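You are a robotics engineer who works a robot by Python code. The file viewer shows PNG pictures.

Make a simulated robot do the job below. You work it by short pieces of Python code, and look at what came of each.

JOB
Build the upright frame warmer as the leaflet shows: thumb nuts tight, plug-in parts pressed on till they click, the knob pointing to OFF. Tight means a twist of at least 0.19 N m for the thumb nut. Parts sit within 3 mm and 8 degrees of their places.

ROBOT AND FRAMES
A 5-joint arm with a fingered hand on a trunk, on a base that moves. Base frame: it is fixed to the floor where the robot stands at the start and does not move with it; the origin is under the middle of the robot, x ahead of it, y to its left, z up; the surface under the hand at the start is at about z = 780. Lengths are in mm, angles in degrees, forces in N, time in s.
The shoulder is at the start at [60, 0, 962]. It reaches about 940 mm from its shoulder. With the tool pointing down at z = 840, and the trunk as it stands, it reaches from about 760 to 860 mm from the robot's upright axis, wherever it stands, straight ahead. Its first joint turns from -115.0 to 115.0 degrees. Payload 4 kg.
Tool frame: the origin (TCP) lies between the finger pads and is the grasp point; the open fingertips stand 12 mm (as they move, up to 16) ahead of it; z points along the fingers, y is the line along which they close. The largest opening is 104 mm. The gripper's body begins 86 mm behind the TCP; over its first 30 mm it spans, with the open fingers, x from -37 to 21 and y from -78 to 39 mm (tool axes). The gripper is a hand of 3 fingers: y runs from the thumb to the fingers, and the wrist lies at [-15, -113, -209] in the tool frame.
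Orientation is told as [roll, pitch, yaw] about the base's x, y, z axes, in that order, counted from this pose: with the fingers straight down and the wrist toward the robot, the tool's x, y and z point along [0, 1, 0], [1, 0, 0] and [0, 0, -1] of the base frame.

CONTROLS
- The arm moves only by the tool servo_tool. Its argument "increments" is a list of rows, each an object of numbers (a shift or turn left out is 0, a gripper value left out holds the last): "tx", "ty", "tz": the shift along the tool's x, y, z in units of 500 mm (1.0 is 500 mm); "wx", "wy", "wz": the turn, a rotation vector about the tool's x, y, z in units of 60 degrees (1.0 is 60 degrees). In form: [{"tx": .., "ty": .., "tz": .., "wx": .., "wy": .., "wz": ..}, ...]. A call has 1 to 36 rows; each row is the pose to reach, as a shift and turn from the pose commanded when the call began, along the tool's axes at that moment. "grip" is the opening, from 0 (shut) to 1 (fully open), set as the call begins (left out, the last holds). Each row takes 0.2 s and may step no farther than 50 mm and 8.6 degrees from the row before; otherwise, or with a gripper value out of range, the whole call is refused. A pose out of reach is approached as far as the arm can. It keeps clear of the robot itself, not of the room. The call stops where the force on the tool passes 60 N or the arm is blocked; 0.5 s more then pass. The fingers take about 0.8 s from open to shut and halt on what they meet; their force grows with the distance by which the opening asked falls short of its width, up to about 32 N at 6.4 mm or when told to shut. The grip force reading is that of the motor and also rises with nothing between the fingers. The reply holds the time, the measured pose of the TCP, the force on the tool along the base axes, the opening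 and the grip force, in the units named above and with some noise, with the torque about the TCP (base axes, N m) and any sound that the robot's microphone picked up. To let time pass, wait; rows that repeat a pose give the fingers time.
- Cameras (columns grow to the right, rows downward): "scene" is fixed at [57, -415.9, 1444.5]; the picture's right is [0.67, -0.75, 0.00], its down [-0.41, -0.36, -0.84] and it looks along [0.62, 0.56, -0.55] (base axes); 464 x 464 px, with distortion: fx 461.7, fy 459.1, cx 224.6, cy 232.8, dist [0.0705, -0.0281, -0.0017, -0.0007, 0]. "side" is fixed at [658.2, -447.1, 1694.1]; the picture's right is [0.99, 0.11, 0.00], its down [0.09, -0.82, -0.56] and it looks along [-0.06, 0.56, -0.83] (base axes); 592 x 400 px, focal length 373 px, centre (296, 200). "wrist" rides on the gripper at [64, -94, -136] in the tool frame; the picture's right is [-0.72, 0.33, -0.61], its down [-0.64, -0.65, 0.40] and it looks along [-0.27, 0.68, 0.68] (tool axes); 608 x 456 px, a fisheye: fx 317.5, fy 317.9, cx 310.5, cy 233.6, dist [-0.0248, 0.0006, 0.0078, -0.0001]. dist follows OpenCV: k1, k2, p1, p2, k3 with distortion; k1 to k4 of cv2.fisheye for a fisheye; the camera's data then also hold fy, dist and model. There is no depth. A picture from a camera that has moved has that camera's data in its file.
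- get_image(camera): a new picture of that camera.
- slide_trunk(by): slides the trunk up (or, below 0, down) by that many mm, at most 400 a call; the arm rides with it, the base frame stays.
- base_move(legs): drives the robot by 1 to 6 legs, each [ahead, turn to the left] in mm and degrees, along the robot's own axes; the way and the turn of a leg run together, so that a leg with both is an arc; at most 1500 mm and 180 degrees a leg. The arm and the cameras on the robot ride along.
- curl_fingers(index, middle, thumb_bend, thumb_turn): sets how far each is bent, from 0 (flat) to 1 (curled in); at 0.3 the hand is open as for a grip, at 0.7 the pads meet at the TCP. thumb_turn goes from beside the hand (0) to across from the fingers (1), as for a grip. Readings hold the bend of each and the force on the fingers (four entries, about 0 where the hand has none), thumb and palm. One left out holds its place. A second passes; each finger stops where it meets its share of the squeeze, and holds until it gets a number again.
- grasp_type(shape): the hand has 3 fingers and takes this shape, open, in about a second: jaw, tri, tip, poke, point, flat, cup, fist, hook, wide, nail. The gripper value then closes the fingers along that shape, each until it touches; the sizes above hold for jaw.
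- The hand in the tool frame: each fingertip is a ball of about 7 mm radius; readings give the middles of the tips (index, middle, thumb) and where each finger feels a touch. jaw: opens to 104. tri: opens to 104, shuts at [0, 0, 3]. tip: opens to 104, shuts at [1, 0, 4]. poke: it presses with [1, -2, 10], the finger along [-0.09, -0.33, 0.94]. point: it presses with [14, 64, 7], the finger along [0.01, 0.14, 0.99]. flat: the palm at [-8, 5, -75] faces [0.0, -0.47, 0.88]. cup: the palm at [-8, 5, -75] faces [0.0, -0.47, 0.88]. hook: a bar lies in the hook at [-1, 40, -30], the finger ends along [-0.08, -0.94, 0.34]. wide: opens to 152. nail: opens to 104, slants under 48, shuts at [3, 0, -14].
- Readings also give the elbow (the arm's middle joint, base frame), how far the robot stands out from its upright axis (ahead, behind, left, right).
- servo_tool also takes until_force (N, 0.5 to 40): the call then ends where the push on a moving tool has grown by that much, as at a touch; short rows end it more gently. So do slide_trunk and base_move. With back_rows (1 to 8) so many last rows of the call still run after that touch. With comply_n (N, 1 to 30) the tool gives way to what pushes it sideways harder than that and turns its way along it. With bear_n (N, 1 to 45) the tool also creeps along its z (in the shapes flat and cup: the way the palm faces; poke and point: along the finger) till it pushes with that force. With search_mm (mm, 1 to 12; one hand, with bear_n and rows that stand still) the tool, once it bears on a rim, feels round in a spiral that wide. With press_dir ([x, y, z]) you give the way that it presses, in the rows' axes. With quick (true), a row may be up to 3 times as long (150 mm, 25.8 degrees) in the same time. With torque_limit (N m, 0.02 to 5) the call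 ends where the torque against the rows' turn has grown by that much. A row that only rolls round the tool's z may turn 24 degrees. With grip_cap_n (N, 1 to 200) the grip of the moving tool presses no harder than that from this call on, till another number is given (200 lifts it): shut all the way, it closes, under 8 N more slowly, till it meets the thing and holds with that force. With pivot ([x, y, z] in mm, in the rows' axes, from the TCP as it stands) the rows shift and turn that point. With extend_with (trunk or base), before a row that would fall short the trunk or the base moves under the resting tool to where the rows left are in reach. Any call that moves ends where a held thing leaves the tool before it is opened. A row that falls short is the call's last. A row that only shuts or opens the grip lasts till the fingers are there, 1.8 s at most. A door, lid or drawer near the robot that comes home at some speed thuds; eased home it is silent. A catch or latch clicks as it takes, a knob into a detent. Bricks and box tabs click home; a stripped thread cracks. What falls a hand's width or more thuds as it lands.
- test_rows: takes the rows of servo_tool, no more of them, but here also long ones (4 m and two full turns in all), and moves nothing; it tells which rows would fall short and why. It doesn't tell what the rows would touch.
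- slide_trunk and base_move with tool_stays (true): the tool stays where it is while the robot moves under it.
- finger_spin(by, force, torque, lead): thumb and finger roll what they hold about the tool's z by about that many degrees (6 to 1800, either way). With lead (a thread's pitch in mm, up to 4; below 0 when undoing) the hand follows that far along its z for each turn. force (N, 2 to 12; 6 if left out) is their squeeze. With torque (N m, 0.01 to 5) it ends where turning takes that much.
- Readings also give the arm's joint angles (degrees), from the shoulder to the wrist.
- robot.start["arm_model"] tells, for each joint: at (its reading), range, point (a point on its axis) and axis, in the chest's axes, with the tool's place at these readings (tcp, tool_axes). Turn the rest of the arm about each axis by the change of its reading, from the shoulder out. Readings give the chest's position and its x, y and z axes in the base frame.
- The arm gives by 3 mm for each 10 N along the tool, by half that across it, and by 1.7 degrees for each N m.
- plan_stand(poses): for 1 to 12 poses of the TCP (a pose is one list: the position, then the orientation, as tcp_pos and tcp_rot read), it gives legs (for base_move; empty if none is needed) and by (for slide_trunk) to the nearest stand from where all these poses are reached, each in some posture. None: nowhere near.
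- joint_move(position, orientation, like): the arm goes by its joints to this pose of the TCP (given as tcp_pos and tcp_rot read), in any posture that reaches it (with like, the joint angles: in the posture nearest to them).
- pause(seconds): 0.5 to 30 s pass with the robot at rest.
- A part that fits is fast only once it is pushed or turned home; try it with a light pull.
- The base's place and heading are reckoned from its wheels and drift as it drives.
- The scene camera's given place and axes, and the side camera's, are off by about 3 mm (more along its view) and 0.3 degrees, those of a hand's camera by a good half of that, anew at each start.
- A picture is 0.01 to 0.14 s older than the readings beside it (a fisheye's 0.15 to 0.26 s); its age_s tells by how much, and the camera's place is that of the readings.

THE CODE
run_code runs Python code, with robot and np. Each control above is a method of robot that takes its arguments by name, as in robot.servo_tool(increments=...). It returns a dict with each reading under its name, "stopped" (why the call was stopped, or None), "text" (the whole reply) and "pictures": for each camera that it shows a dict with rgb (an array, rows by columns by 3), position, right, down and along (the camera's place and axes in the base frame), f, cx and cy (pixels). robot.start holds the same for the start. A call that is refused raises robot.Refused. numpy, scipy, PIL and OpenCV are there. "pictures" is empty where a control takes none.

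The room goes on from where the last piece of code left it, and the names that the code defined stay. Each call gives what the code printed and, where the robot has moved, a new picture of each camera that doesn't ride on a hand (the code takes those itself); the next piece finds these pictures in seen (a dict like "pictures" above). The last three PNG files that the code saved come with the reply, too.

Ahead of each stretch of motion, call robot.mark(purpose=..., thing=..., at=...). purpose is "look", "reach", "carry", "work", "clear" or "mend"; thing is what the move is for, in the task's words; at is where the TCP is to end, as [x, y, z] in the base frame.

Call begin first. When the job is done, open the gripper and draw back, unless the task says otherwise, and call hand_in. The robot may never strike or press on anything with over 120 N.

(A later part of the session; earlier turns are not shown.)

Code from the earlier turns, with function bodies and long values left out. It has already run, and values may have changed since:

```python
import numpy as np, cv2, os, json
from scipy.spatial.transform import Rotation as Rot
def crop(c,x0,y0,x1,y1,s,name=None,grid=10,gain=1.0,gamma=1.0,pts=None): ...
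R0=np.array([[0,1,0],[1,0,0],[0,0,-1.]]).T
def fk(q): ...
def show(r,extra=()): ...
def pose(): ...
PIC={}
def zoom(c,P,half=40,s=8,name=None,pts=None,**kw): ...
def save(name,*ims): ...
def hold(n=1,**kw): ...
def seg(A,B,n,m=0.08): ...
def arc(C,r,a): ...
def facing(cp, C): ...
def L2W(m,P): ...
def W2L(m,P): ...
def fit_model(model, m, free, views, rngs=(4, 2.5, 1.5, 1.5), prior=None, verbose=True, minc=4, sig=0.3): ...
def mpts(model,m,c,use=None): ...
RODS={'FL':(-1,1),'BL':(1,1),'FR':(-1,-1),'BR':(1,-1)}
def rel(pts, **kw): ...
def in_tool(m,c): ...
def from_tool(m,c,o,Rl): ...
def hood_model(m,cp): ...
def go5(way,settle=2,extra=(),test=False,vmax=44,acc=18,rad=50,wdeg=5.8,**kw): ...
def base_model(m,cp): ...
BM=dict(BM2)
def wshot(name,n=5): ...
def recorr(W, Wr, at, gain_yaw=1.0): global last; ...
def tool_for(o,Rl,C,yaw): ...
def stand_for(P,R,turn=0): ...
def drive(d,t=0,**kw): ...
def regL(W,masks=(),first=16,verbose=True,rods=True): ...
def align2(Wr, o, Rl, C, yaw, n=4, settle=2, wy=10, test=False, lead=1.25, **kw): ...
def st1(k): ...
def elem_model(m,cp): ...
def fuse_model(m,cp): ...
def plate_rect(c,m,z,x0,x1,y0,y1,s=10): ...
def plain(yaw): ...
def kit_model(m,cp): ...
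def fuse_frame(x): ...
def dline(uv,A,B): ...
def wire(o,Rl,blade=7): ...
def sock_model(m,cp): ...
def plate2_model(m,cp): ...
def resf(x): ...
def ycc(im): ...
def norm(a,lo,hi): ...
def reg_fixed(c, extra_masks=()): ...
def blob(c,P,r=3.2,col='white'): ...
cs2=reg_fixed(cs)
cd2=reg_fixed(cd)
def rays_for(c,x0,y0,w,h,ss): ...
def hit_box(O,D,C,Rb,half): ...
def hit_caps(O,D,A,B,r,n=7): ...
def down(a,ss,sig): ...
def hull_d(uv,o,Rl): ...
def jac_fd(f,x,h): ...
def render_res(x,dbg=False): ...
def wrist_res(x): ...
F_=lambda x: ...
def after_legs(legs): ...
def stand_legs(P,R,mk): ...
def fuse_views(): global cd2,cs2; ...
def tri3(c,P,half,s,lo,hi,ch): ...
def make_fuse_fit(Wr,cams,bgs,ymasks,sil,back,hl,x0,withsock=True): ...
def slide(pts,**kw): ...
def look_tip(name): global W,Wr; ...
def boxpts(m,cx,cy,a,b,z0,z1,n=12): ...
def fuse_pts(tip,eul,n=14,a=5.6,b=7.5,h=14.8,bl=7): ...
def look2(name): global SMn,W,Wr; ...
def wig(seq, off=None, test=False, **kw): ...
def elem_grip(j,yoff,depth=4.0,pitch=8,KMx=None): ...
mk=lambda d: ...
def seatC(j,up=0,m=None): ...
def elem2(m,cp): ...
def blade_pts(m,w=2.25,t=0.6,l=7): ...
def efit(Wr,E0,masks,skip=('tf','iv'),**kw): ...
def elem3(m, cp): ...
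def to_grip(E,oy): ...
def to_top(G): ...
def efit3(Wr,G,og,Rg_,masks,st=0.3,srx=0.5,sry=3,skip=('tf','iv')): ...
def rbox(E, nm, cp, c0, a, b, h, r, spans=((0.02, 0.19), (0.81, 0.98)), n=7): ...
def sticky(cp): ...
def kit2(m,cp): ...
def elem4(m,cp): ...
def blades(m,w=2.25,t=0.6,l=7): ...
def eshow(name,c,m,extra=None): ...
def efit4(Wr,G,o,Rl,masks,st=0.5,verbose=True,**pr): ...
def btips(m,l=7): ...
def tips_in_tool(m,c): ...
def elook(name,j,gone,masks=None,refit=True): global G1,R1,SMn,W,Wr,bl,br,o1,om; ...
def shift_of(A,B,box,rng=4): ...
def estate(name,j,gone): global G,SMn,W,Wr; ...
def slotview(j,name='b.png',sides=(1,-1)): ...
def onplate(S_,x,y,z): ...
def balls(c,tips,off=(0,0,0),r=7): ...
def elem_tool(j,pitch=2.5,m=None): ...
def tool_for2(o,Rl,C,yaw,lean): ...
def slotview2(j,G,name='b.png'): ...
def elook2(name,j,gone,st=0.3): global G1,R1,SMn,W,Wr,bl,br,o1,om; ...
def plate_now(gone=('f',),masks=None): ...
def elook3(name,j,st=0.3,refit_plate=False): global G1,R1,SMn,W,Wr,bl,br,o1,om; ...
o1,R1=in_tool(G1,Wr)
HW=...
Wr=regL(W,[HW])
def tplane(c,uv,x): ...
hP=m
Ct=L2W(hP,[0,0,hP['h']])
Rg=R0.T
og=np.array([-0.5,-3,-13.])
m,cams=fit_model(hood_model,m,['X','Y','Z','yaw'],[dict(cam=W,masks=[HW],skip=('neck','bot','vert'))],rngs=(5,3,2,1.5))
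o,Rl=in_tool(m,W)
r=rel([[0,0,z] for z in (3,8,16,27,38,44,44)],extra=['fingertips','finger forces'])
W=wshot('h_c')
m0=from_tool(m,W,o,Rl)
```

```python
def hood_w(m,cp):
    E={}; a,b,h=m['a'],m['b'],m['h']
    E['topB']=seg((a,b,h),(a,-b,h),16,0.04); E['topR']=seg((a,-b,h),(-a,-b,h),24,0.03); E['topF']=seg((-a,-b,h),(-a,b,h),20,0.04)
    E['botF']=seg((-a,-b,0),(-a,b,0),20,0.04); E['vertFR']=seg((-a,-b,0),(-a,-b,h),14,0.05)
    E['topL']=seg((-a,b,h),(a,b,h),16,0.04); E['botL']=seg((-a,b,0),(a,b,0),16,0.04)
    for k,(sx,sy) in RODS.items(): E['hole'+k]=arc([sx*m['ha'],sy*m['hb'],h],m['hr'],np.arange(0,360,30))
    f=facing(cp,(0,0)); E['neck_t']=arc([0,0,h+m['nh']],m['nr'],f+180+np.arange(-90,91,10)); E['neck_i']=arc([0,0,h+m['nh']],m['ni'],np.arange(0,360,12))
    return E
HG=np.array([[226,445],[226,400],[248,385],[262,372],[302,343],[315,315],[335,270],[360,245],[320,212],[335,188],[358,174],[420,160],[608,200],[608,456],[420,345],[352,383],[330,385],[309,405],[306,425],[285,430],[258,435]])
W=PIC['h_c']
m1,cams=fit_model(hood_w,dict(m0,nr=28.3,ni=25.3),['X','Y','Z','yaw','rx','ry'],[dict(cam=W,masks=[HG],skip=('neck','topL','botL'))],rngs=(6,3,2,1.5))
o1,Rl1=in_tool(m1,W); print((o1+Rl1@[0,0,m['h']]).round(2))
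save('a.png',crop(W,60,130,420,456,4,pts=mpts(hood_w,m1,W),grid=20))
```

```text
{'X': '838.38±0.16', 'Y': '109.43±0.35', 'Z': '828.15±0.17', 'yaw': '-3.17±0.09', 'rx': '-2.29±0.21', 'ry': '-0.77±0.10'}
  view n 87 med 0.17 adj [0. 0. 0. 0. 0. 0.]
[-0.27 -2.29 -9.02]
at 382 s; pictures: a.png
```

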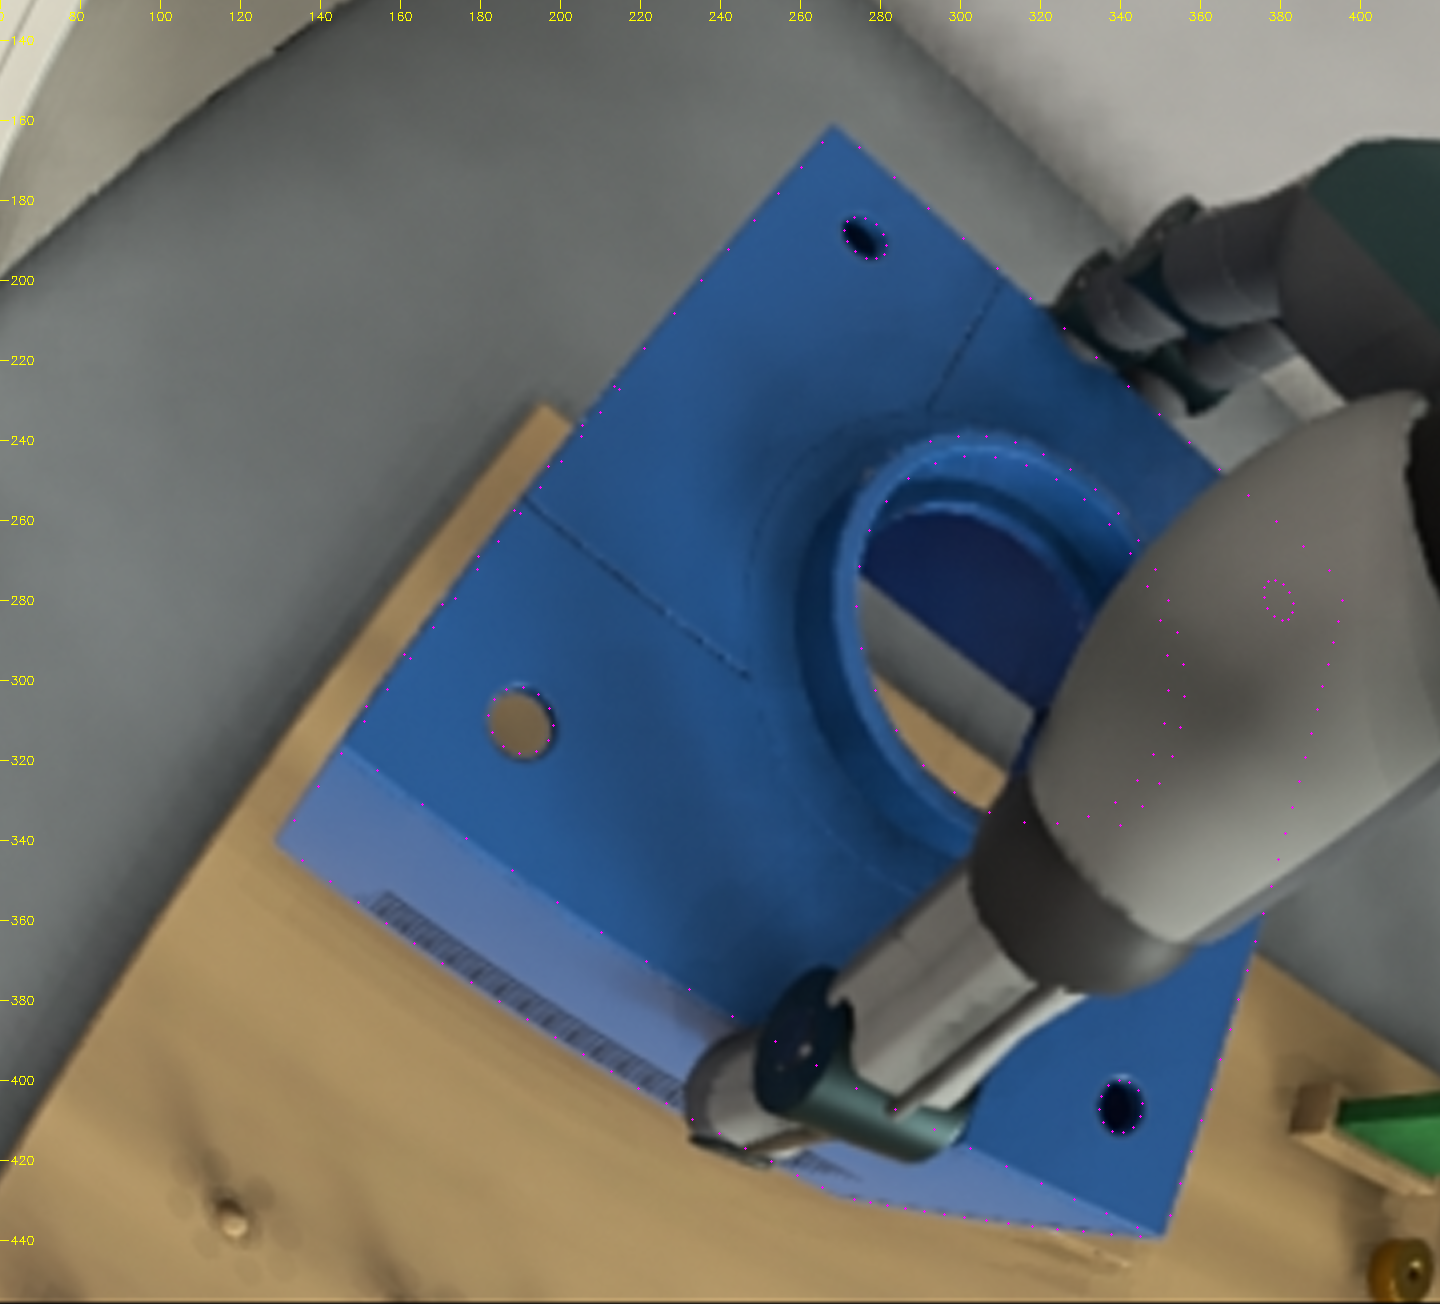

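```python
ot=o1+Rl1@[0,0,m1['h']]   # top centre in tool
Cs=np.array([BM['X'],BM['Y'],BM['Z']+m1['h']])
P,R=tool_for(ot,Rl1,Cs,BM['yaw']); d,tr,H0,S2=stand_for(P,R); print(P,d,tr,H0,S2)
zc=P[2]+112
way=[[815,118,zc-15,37,tr[1]/2],[H0[0],H0[1],zc,*tr]]
Q=go5(way,test=True,vmax=36,acc=12); print(Q.round(0))
```

```text
[700.38562347 341.81026803 876.40520692] -66.06866751744678 [36.29792352  3.53972566] [706.22909538 276.00052207 876.40520692] [  70.81526698  201.35845189 1032.4       ]
12 every row is in reach
fingertips at the last pose, as now bent (base frame): [[768.0, 301.0, 990.0], [769.0, 283.0, 986.0], [637.0, 275.0, 993.0]]
[[837. 115. 914.  37.  -0.]
 [830. 116. 931.  37.   0.]
 [817. 123. 956.  37.   1.]
 [797. 145. 974.  37.   2.]
 [777. 173. 979.  37.   2.]
 [757. 202. 981.  37.   3.]
 [737. 231. 984.  36.   3.]
 [721. 255. 986.  36.   3.]
 [710. 270. 988.  36.   3.]
 [706. 276. 988.  36.   4.]]
at 382 s; pictures: scene, side
```

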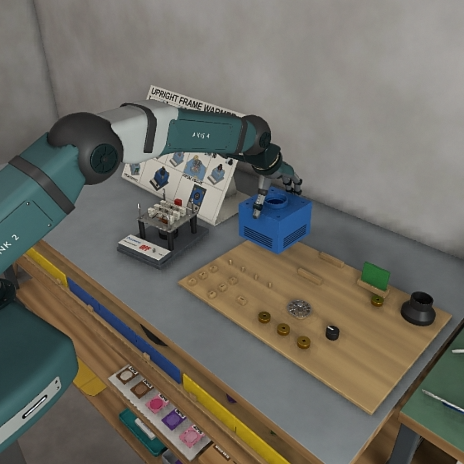

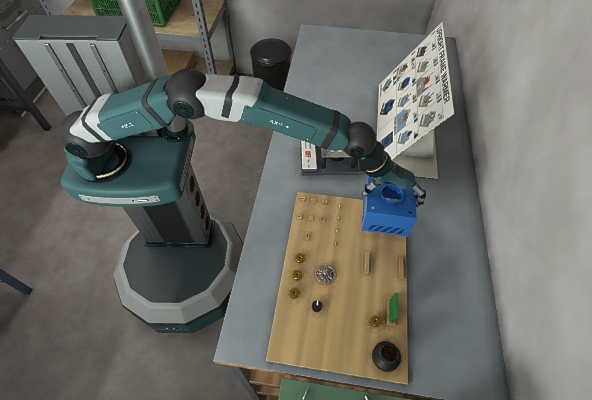

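```python
zc=P[2]+114
r=go5([[815,118,zc-8,37,tr[1]/2],[H0[0],H0[1],zc,*tr]],vmax=36,acc=12,extra=['fingertips','finger forces'])
def hoodfit(W,mprev,o,Rl,v=True):
    m0=from_tool(mprev,W,o,Rl)
    m1,cams=fit_model(hood_w,m0,['X','Y','Z','yaw','rx','ry'],[dict(cam=W,masks=[HG],skip=('neck','topL','botL'))],rngs=(6,3,2,1.5),verbose=v)
    o1,Rl1=in_tool(m1,W); ot=o1+Rl1@[0,0,m1['h']]; print('top in tool',ot.round(2),np.degrees(Rot.from_matrix(R0@Rl1).as_rotvec()).round(2)); return m1,o1,Rl1,ot
print(np.degrees(Rot.from_matrix(R0@Rl1).as_rotvec()).round(2))
W=wshot('h_d'); m2,o2,Rl2,ot2=hoodfit(W,m1,o1,Rl1)
Wr=regL(W,[HG,np.array([[125,340],[266,155],[370,250],[355,445],[265,435]])])
P,R=tool_for(ot2,Rl2,Cs,BM['yaw']); d,tr,H0,S2=stand_for(P,R); print(P,d,tr,H0,S2)
save('a.png',crop(W,0,0,608,456,2.5,pts=mpts(hood_w,m2,W),grid=50))
```

```text
stopped=None | time=384.4 | tcp_pos=[706.7, 275.9, 989.2] | tcp_rot=[2.1, 0.7, 8.11] | contact_force=[0.2, -0.1, -1.5] | ft_torque=[-0.02, 0.0, 0.03] | gripper_width=114.5 | grip_force=25.8 | fingertips=[[7.1, 63.5, 0.4], [-10.2, 63.0, 2.0], [-0.7, -68.0, -2.5]] | finger forces=[18.6, 10.8, 0.0, 0.1, 29.2, 0.0]
   > mean force: [-0.18, 0.31, -2.2]
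   > touch: [[6.4, 59.7, -8.0], [-9.8, 59.1, 1.5], [-0.3, -63.7, -7.4]]
   > joints allow a turn about the tool's z of: [0.0, 0.0]
[-2.09 -0.77 -0.72]
h_d tool by camera [706.4 275.  989.9] [2.01 0.65 8.26]
{'X': '703.54±0.23', 'Y': '273.25±0.31', 'Z': '909.95±0.19', 'yaw': '8.62±0.10', 'rx': '-0.33±0.21', 'ry': '0.28±0.12'}
  view n 85 med 0.25 adj [0. 0. 0. 0. 0. 0.]
top in tool [-0.52 -2.74 -8.65] [-2.35 -0.36  0.37]
regL {'leaf': 106, 'panel': 26} med 0.023 adj [ 1.   -0.3  -0.3  -0.07  0.13 -0.06] sd [0.06 0.02 0.06] tool [707.39 274.72 989.64] [1.96 0.8  8.2 ]
[700.87379741 342.10450573 876.7978682 ] -74.76876387170933 [36.69264731  3.92536924] [707.48675311 267.62875888 876.7978682 ] [  69.84699786  210.12684611 1032.4       ]
at 384 s; pictures: scene, side, a.png
```

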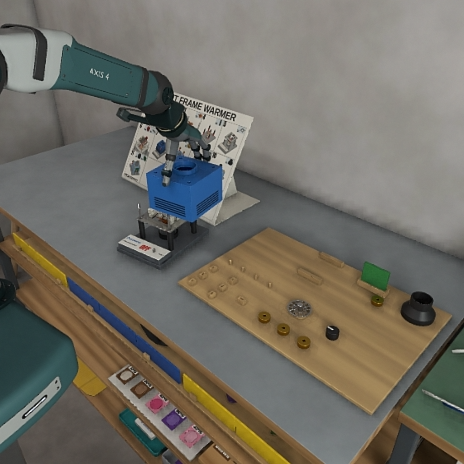

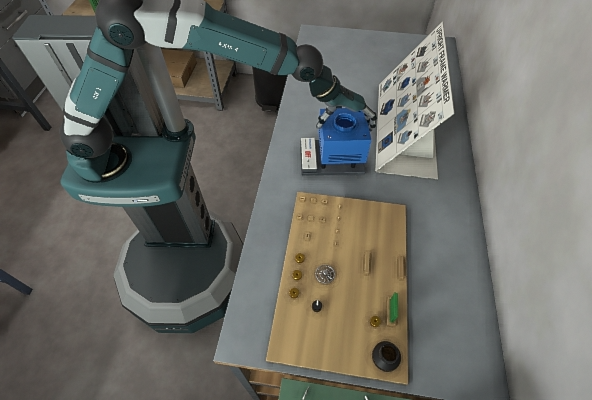

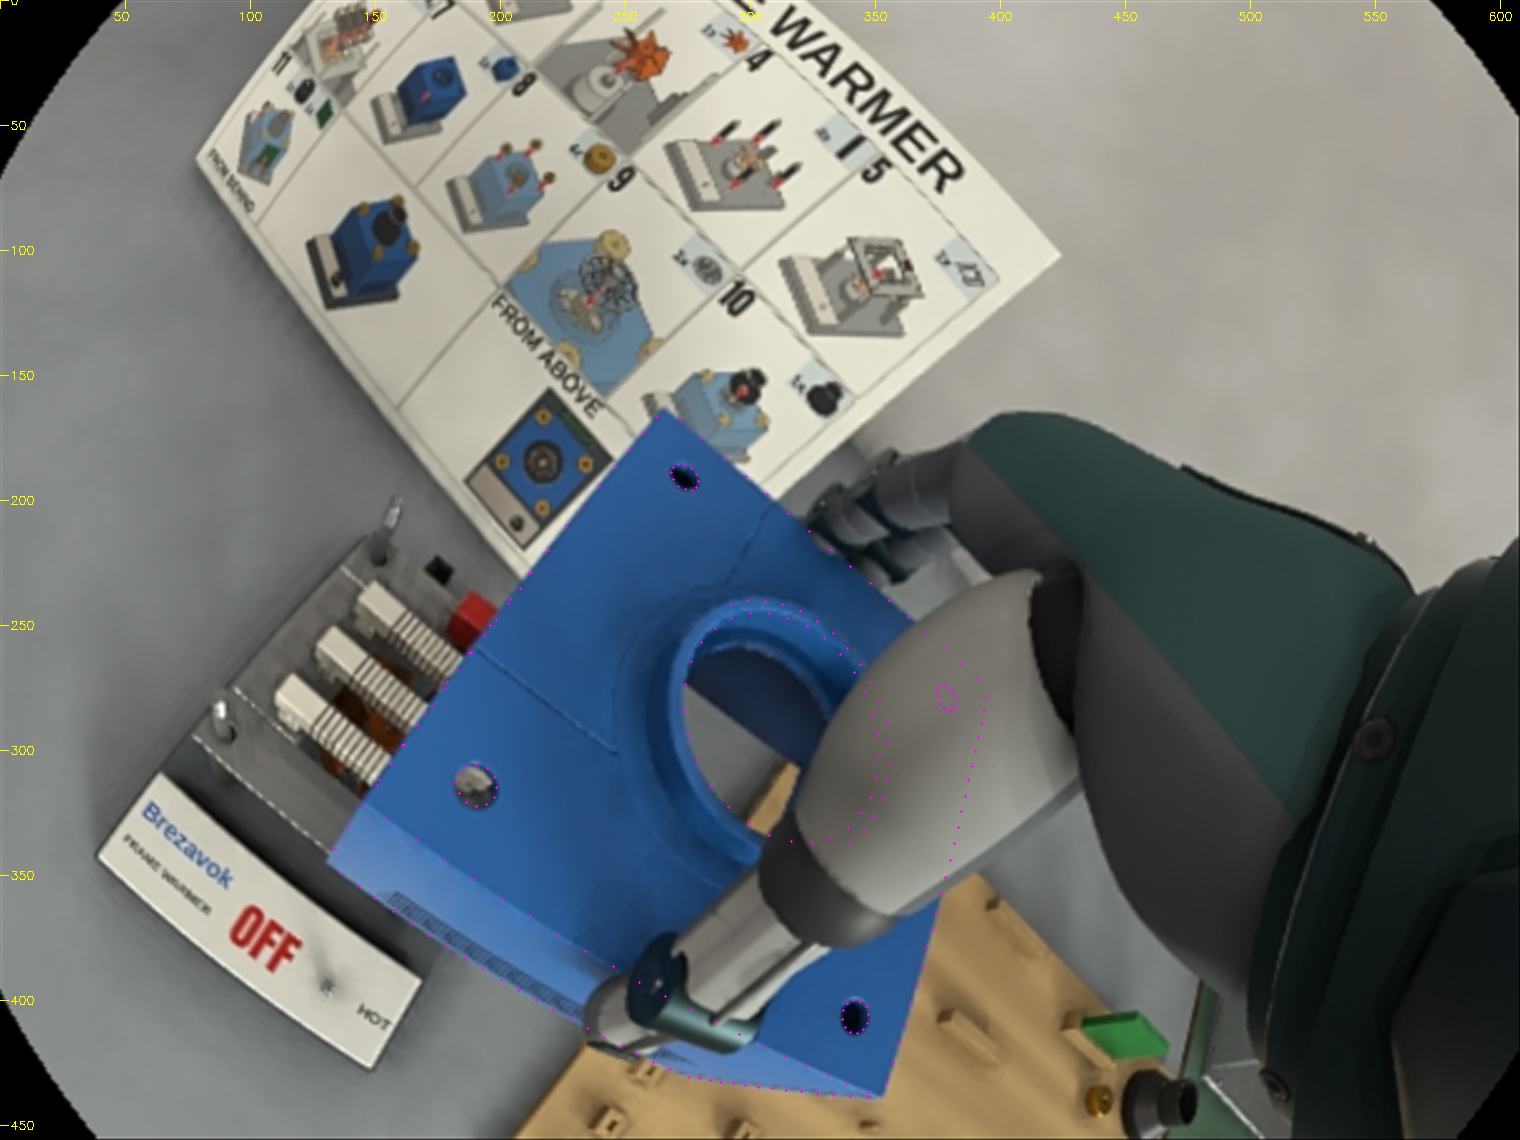

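```python
recorr(W,Wr,pose()[0])
drive(-72,0)
W=wshot('h_p'); 
HH=np.array([[122,345],[266,155],[375,250],[360,448],[265,440]])
Wr=regL(W,[HG,HH]); m3,o3,Rl3,ot3=hoodfit(Wr,m2,o2,Rl2)
print(W2L(BM,L2W(m3,[[0,0,0],[0,0,m3['h']]])).round(2))
save('a.png',crop(Wr,0,100,440,456,3.5,pts=np.r_[mpts(hood_w,m3,Wr),mpts(base_model,BM,Wr,use=('panel',))],grid=50))
```

```text
recorr by [ 0.98 -0.31  0.  ] -0.06  total at 700,200: [ 2.1 -8.4  0. ] -0.75
stopped=None | time=385.8 | tcp_pos=[702.2, 346.6, 989.5] | tcp_rot=[2.1, 0.7, 7.95] | contact_force=[0.1, 0.0, -1.7] | ft_torque=[-0.01, -0.01, 0.02] | gripper_width=113.3 | grip_force=26.3 | robot x, y, heading=[63.4, 265.9, -84.0]
   > touch: [[6.8, 58.4, -8.2], [-10.8, 58.9, 3.3], [1.1, -62.8, -6.8]]
shoulder [  70.9  207.3 1031.1]
h_p tool by camera [702.4 343.8 990.4] [2.06 0.66 8.12]
regL {'leaf': 110, 'panel': 26} med 0.02 adj [-1.51  2.38 -0.84 -0.15  0.06  0.05] sd [0.04 0.02 0.05] tool [700.88 346.14 989.53] [1.92 0.74 8.17]
{'X': '697.78±0.29', 'Y': '344.77±0.37', 'Z': '909.58±0.19', 'yaw': '8.08±0.10', 'rx': '-0.11±0.24', 'ry': '0.43±0.14'}
  view n 79 med 0.17 adj [0. 0. 0. 0. 0. 0.]
top in tool [-0.45 -2.71 -8.68] [-2.03 -0.31 -0.08]
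[[ -0.03   3.9  112.79]
 [  0.63   4.08 201.43]]
at 386 s; pictures: scene, side, a.png
```

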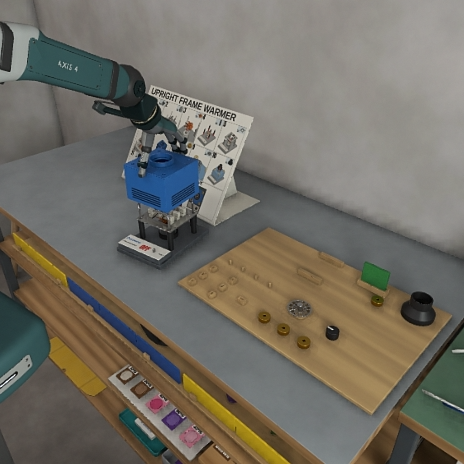

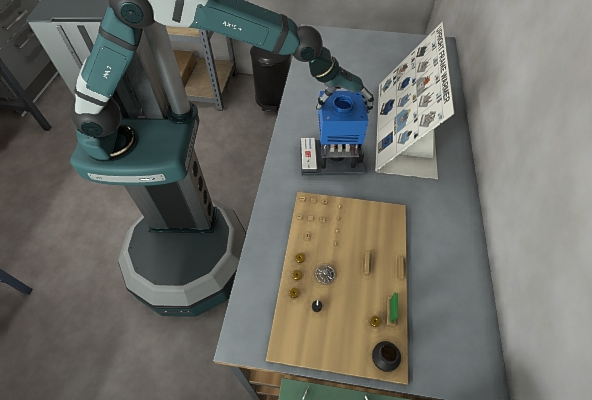

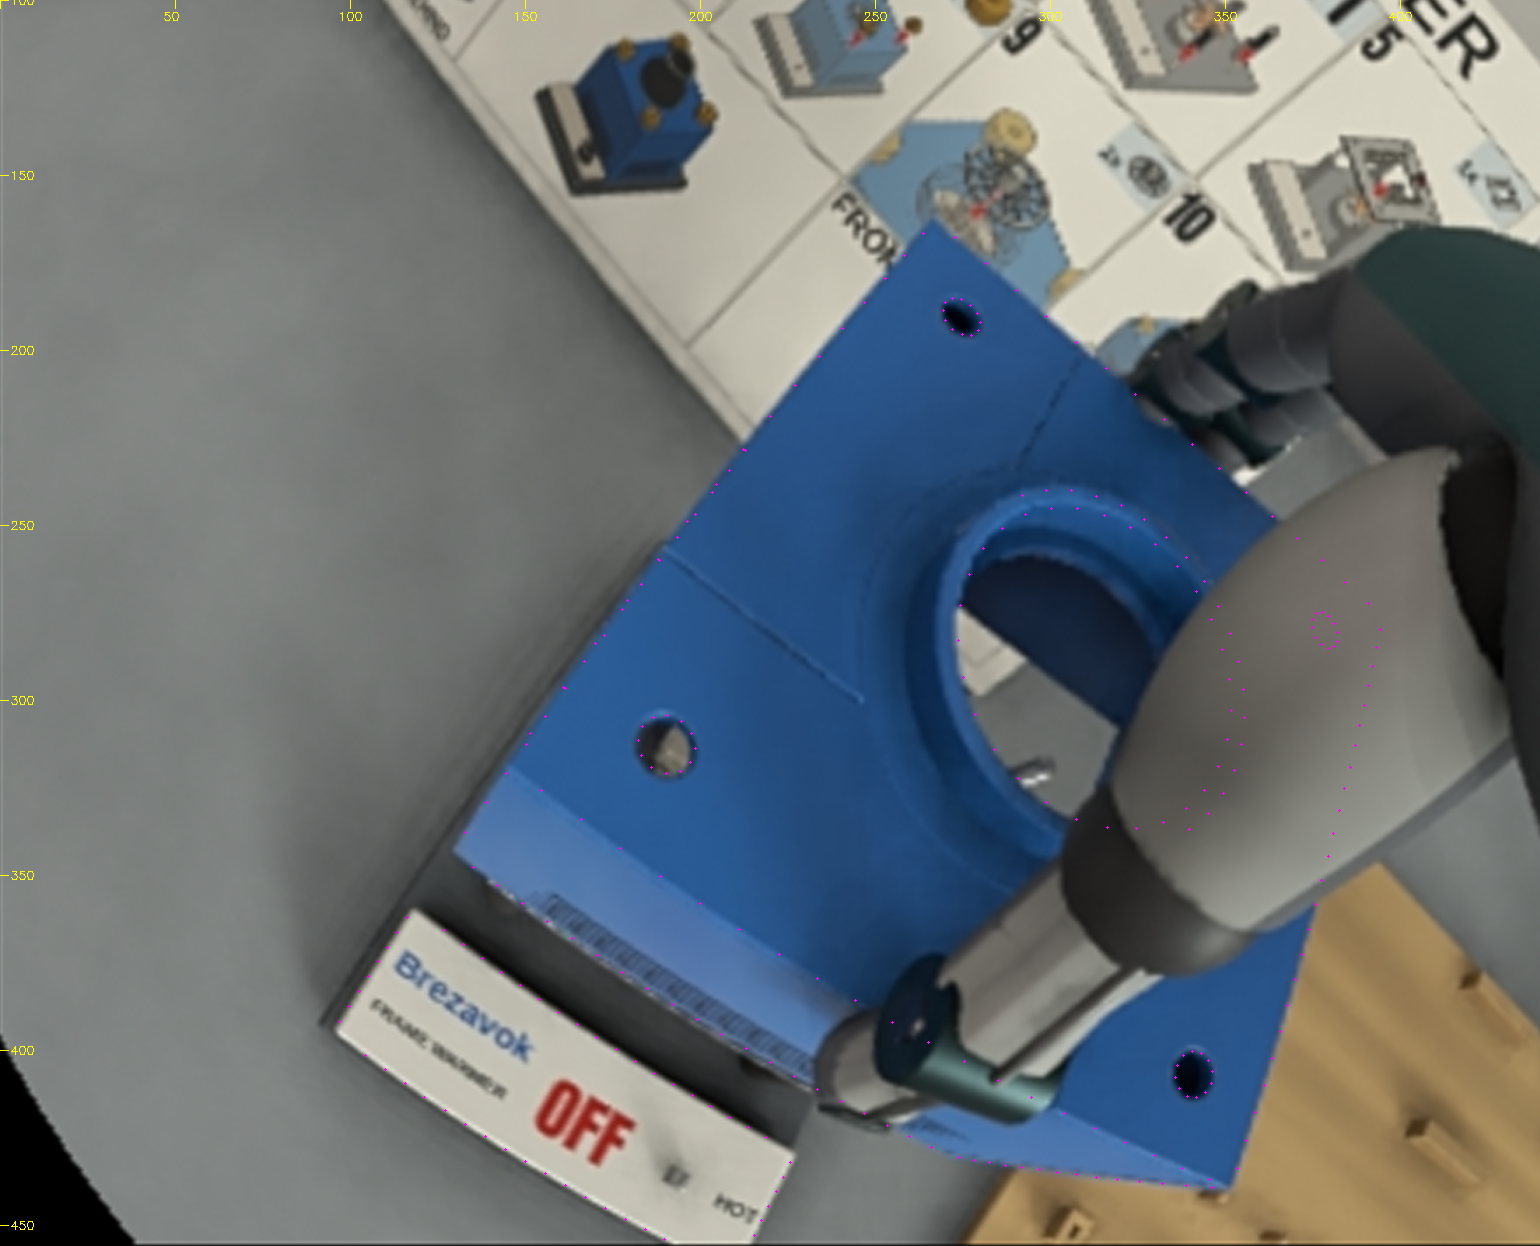

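```python
recorr(W,Wr,pose()[0])
hh=m3['h']
r=align2(Wr,ot3,Rl3,[BM['X'],BM['Y'],861+hh],BM['yaw'],n=5,lead=2.2,wy=5)
def hlook(name,mp,op,Rp):
    W=wshot(name); Wr=regL(W,[HG,HH]); m,o,Rl,ot=hoodfit(Wr,mp,op,Rp)
    print('bottom/top in base frame',W2L(BM,L2W(m,[[0,0,0],[0,0,m['h']]])).round(2),'dyaw',round(m['yaw']-BM['yaw'],2))
    return W,Wr,m,o,Rl,ot
W,Wr,m4,o4,Rl4,ot4=hlook('h_q',m3,o3,Rl3)
fuse_views()
save('a.png',crop(Wr,0,100,440,456,3,pts=np.r_[mpts(hood_w,m4,Wr),mpts(base_model,BM,Wr,use=('panel',))],grid=50))
save('b.png',zoom(cs2,[698,341,880],55,8,pts=mpts(hood_model,m4,cs2)),zoom(cd2,[698,341,880],45,9,pts=mpts(hood_model,m4,cd2)))
```

```text
recorr by [-1.52  2.37  0.  ] 0.05  total at 700,200: [ 0.8 -6.1  0. ] -0.7
aim: th,rho [36.79  3.92] part [0.07 0.   7.49] shift [ -0.02  -4.12 -48.56]
stopped=None | time=387.4 | tcp_pos=[700.3, 343.5, 941.2] | tcp_rot=[2.2, 0.3, 7.7] | contact_force=[0.6, 0.1, -2.1] | ft_torque=[0.03, 0.02, -0.02] | gripper_width=113.2 | grip_force=26.0
   > mean force: [0.11, -0.18, -2.19]
   > touch: [[7.1, 59.5, -7.1], [-11.5, 59.7, 2.8], [0.9, -63.4, -6.9]]
   > joints allow a turn about the tool's z of: [0.0, 0.0]
h_q tool by camera [699.6 343.7 941.3] [2.17 0.35 7.62]
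regL {'leaf': 95, 'panel': 24} med 0.017 adj [ 1.75 -3.03 -0.09 -0.05  0.01 -0.05] sd [0.03 0.02 0.05] tool [701.37 340.62 941.18] [2.12 0.36 7.57]
{'X': '697.94±0.16', 'Y': '340.93±0.30', 'Z': '860.82±0.20', 'yaw': '7.00±0.10', 'rx': '0.93±0.19', 'ry': '0.25±0.09'}
  view n 92 med 0.2 adj [0. 0. 0. 0. 0. 0.]
top in tool [-0.38 -3.04 -8.27] [-1.19 -0.12 -0.57]
bottom/top in base frame [[ -0.37   0.08  64.02]
 [ -0.    -1.36 152.66]] dyaw -0.49
at 387 s; pictures: scene, side, a.png, b.png
```

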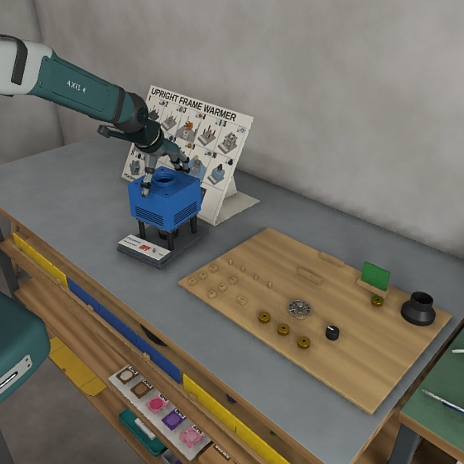

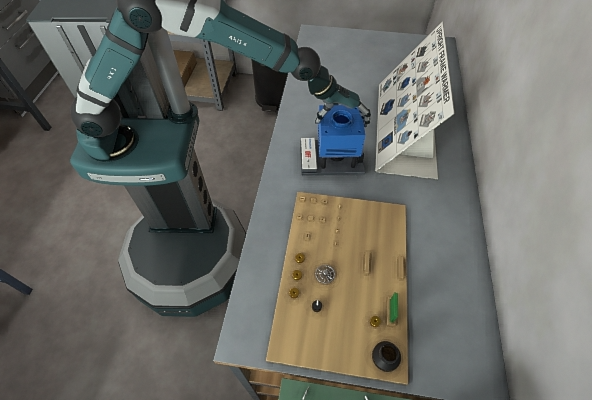

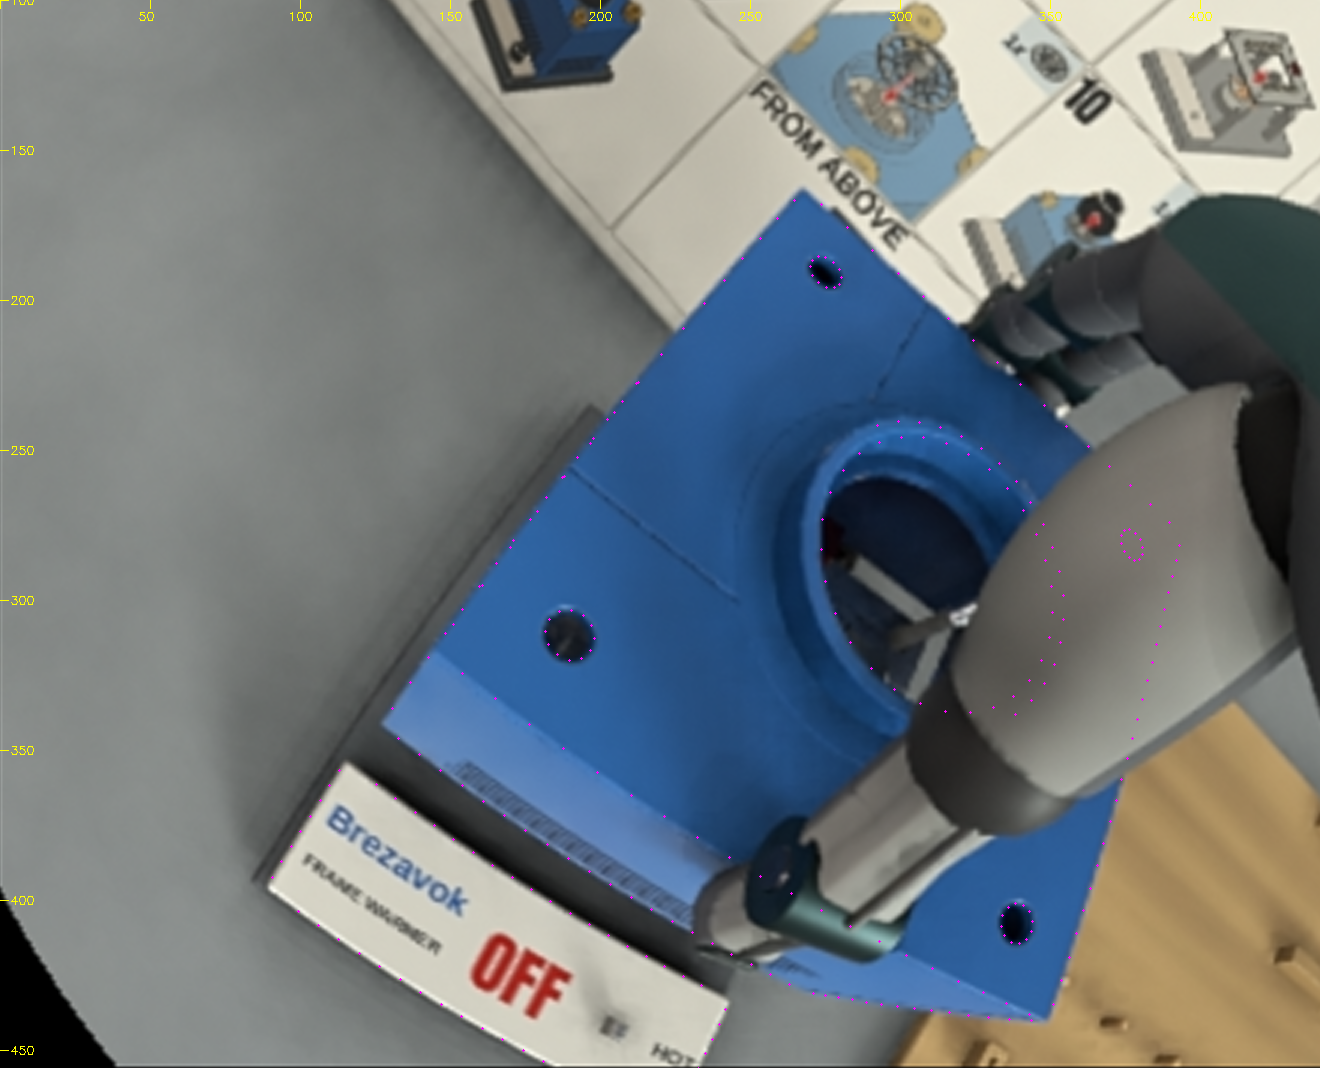

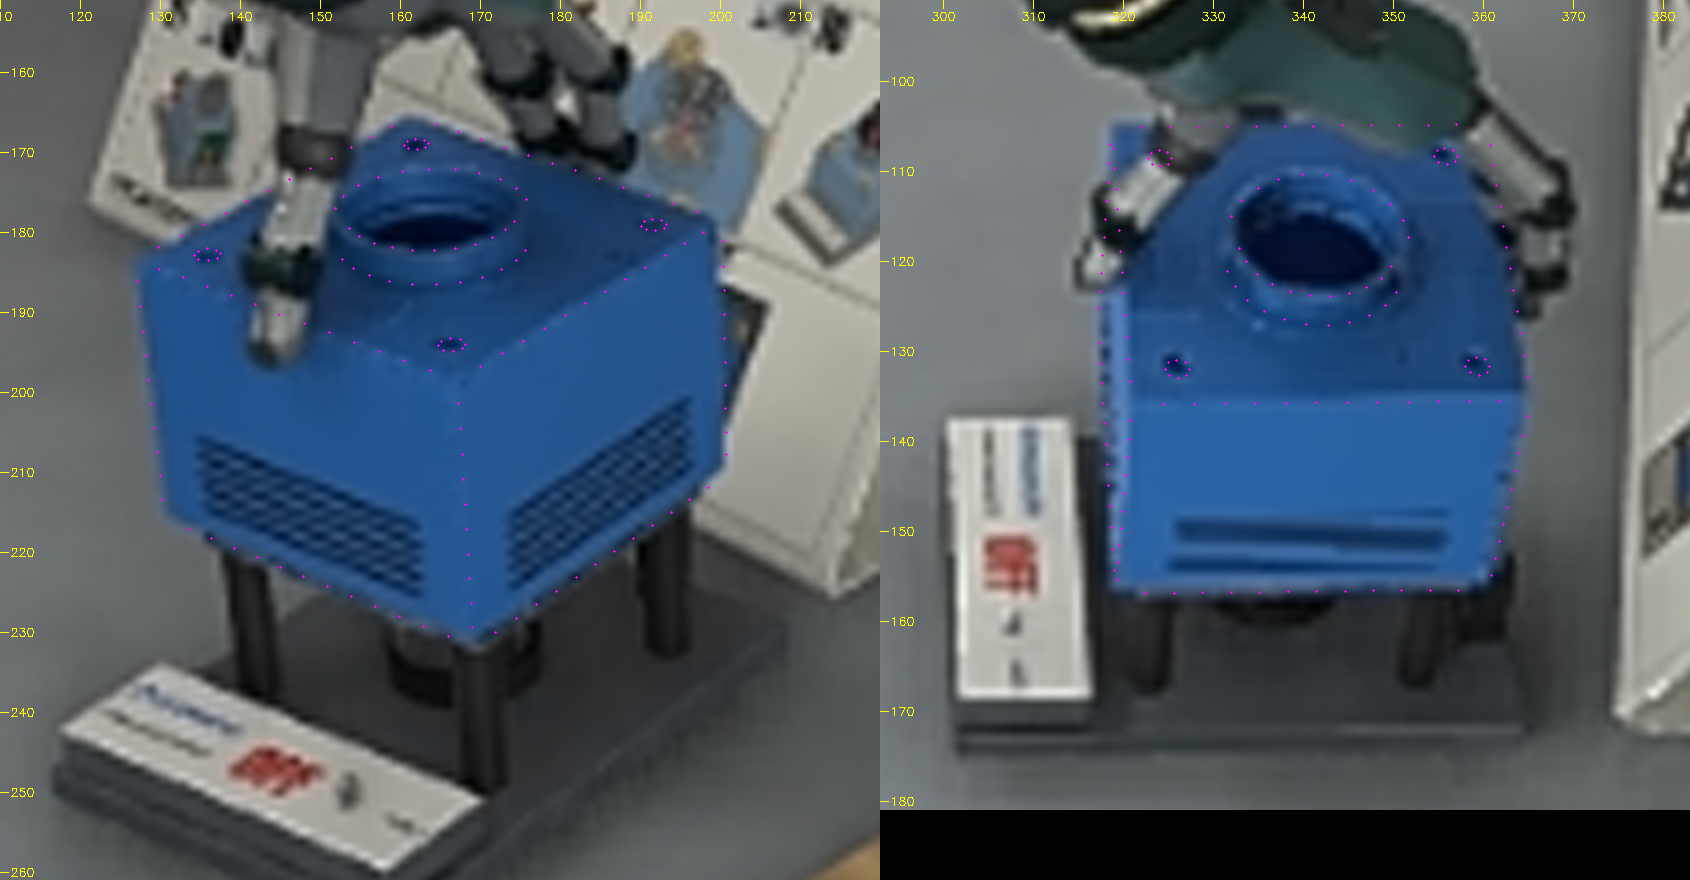

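```python
recorr(W,Wr,pose()[0])
r=align2(Wr,ot4,Rl4,[BM['X'],BM['Y'],811.5+hh],BM['yaw'],n=6,lead=2.5,wy=4,until_force=3)
W,Wr,m5,o5,Rl5,ot5=hlook('h_r',m4,o4,Rl4)
def holes_view(Wr,m,half=16,s=14):
    ims=[]
    for k in ('FL','BL','FR'):
        sx,sy=RODS[k]; C=L2W(m,[46*sx,46*sy,m['h']]); 
        tip=L2W(BM,np.c_[46*sx+3*np.cos(np.linspace(0,6.28,17)),46*sy+3*np.sin(np.linspace(0,6.28,17)),np.full(17,BM['h'])])
        ims.append(zoom(Wr,C,half,s,pts=tip,gain=1.6))
    return ims
save('a.png',crop(Wr,0,100,440,456,3,pts=np.r_[mpts(hood_w,m5,Wr),mpts(base_model,BM,Wr,use=('panel',))],grid=50))
save('b.png',*holes_view(Wr,m5))
```

```text
recorr by [ 1.75 -3.03  0.  ] -0.05  total at 700,200: [ 2.4 -9.1  0. ] -0.75
aim: th,rho [36.95  3.09] part [0.66 0.04 7.52] shift [ -0.15   1.34 -49.29]
stopped=None | time=390.1 | tcp_pos=[703.1, 343.1, 891.0] | tcp_rot=[1.9, 0.1, 8.05] | contact_force=[0.5, 0.0, -1.9] | ft_torque=[0.0, -0.03, -0.01] | gripper_width=113.3 | grip_force=25.9
   > mean force: [-0.12, 0.21, -2.24]
   > touch: [[6.4, 58.0, -8.3], [-11.3, 57.4, 2.5], [-0.2, -63.7, -7.6]]
   > joints allow a turn about the tool's z of: [0.0, 0.0]
h_r tool by camera [701.8 341.8 892.2] [1.92 0.13 8.22]
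regL {'leaf': 78, 'panel': 22} med 0.02 adj [-0.84  0.38 -0.1  -0.11 -0.   -0.06] sd [0.02 0.01 0.05] tool [700.95 342.13 892.08] [1.82 0.14 8.16]
{'X': '697.58±0.17', 'Y': '341.27±0.33', 'Z': '811.60±0.22', 'yaw': '8.06±0.10', 'rx': '0.44±0.20', 'ry': '0.02±0.09'}
  view n 90 med 0.21 adj [0. 0. 0. 0. 0. 0.]
top in tool [-0.79 -3.45 -8.18] [-1.38 -0.12 -0.1 ]
bottom/top in base frame [[ -0.69   0.46  14.81]
 [ -0.65  -0.22 103.45]] dyaw 0.57
at 390 s; pictures: scene, side, a.png, b.png
```

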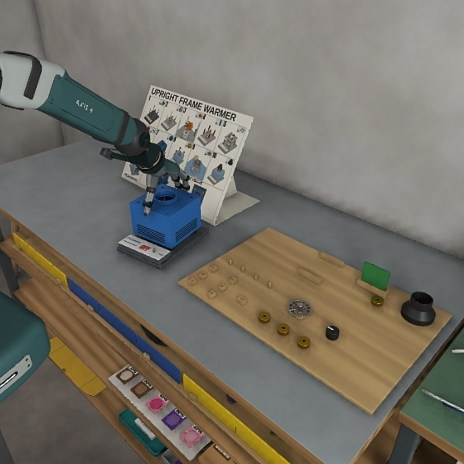

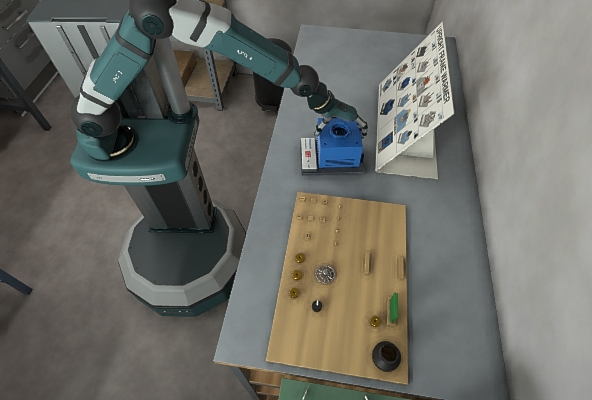

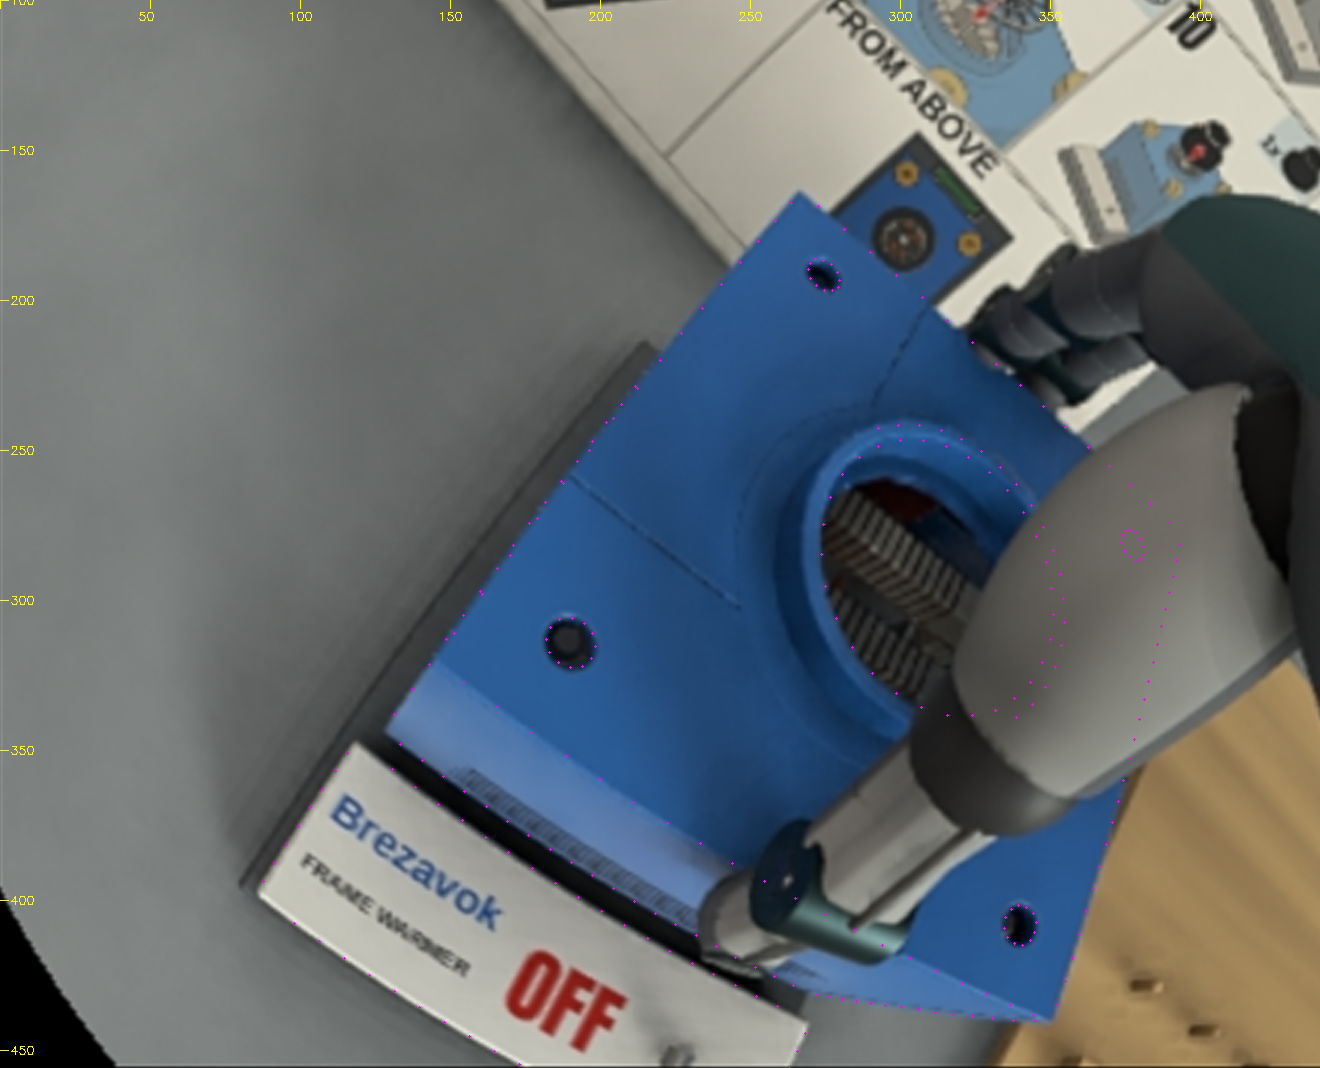

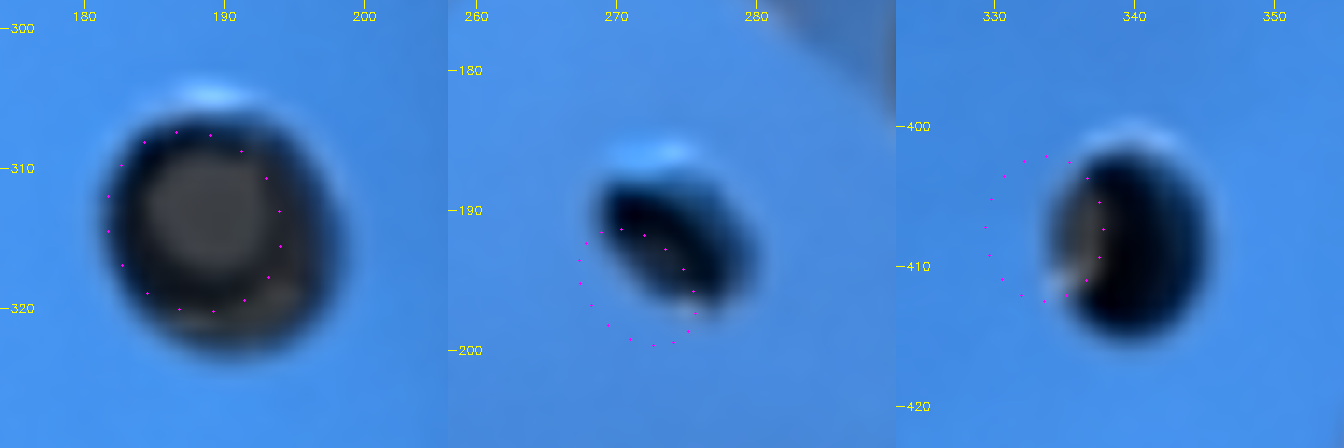

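```python
recorr(W,Wr,pose()[0])
r=slide([[0.9,0,-2],[0.9,0,-5],[0.9,0,-9],[0.9,0,-13],[0.9,0,-16],[0.9,0,-18]],until_force=4,extra=['finger forces'])
W,Wr,m6,o6,Rl6,ot6=hlook('h_s',m5,o5,Rl5)
save('a.png',crop(Wr,0,100,440,456,3,grid=50))
save('b.png',*holes_view(Wr,m6,20,11))
```

```text
recorr by [-0.84  0.36  0.  ] -0.06  total at 700,200: [ 1.4 -8.7  0. ] -0.81
stopped=stopped in row 6: the force on the tool changed by as much as was asked; the commanded pose now lies on the row's line, as far along as the tool got | time=392.1 | tcp_pos=[703.6, 342.6, 875.6] | tcp_rot=[1.9, 0.1, 7.99] | contact_force=[0.2, 0.3, -0.7] | ft_torque=[0.04, 0.03, -0.02] | gripper_width=112.5 | grip_force=25.8 | finger forces=[16.5, 11.5, 0.0, 0.0, 28.0, 0.0]
   > touch: [[7.5, 57.5, -7.2], [-11.5, 58.1, 3.2], [-0.2, -63.9, -6.3]]
   > joints allow a turn about the tool's z of: [0.0, 0.0]
   > stopped in row 6: the force on the tool changed by as much as was asked; the commanded pose now lies on the row's line, as far along as the tool got
h_s tool by camera [702.4 342.3 877. ] [2.01 0.14 8.06]
regL {'leaf': 73, 'panel': 21} med 0.018 adj [-0.16 -0.21 -0.34 -0.19  0.07  0.06] sd [0.01 0.01 0.04] tool [702.27 342.1  876.64] [1.83 0.24 8.11]
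{'X': '698.53±0.17', 'Y': '340.81±0.31', 'Z': '796.31±0.19', 'yaw': '8.26±0.10', 'rx': '0.11±0.23', 'ry': '0.36±0.09'}
  view n 79 med 0.15 adj [0. 0. 0. 0. 0. 0.]
top in tool [-0.65 -3.36 -8.32] [-1.72  0.12  0.14]
bottom/top in base frame [[ 0.2  -0.12 -0.48]
 [ 0.76 -0.28 88.16]] dyaw 0.77
at 392 s; pictures: scene, side, a.png, b.png
```

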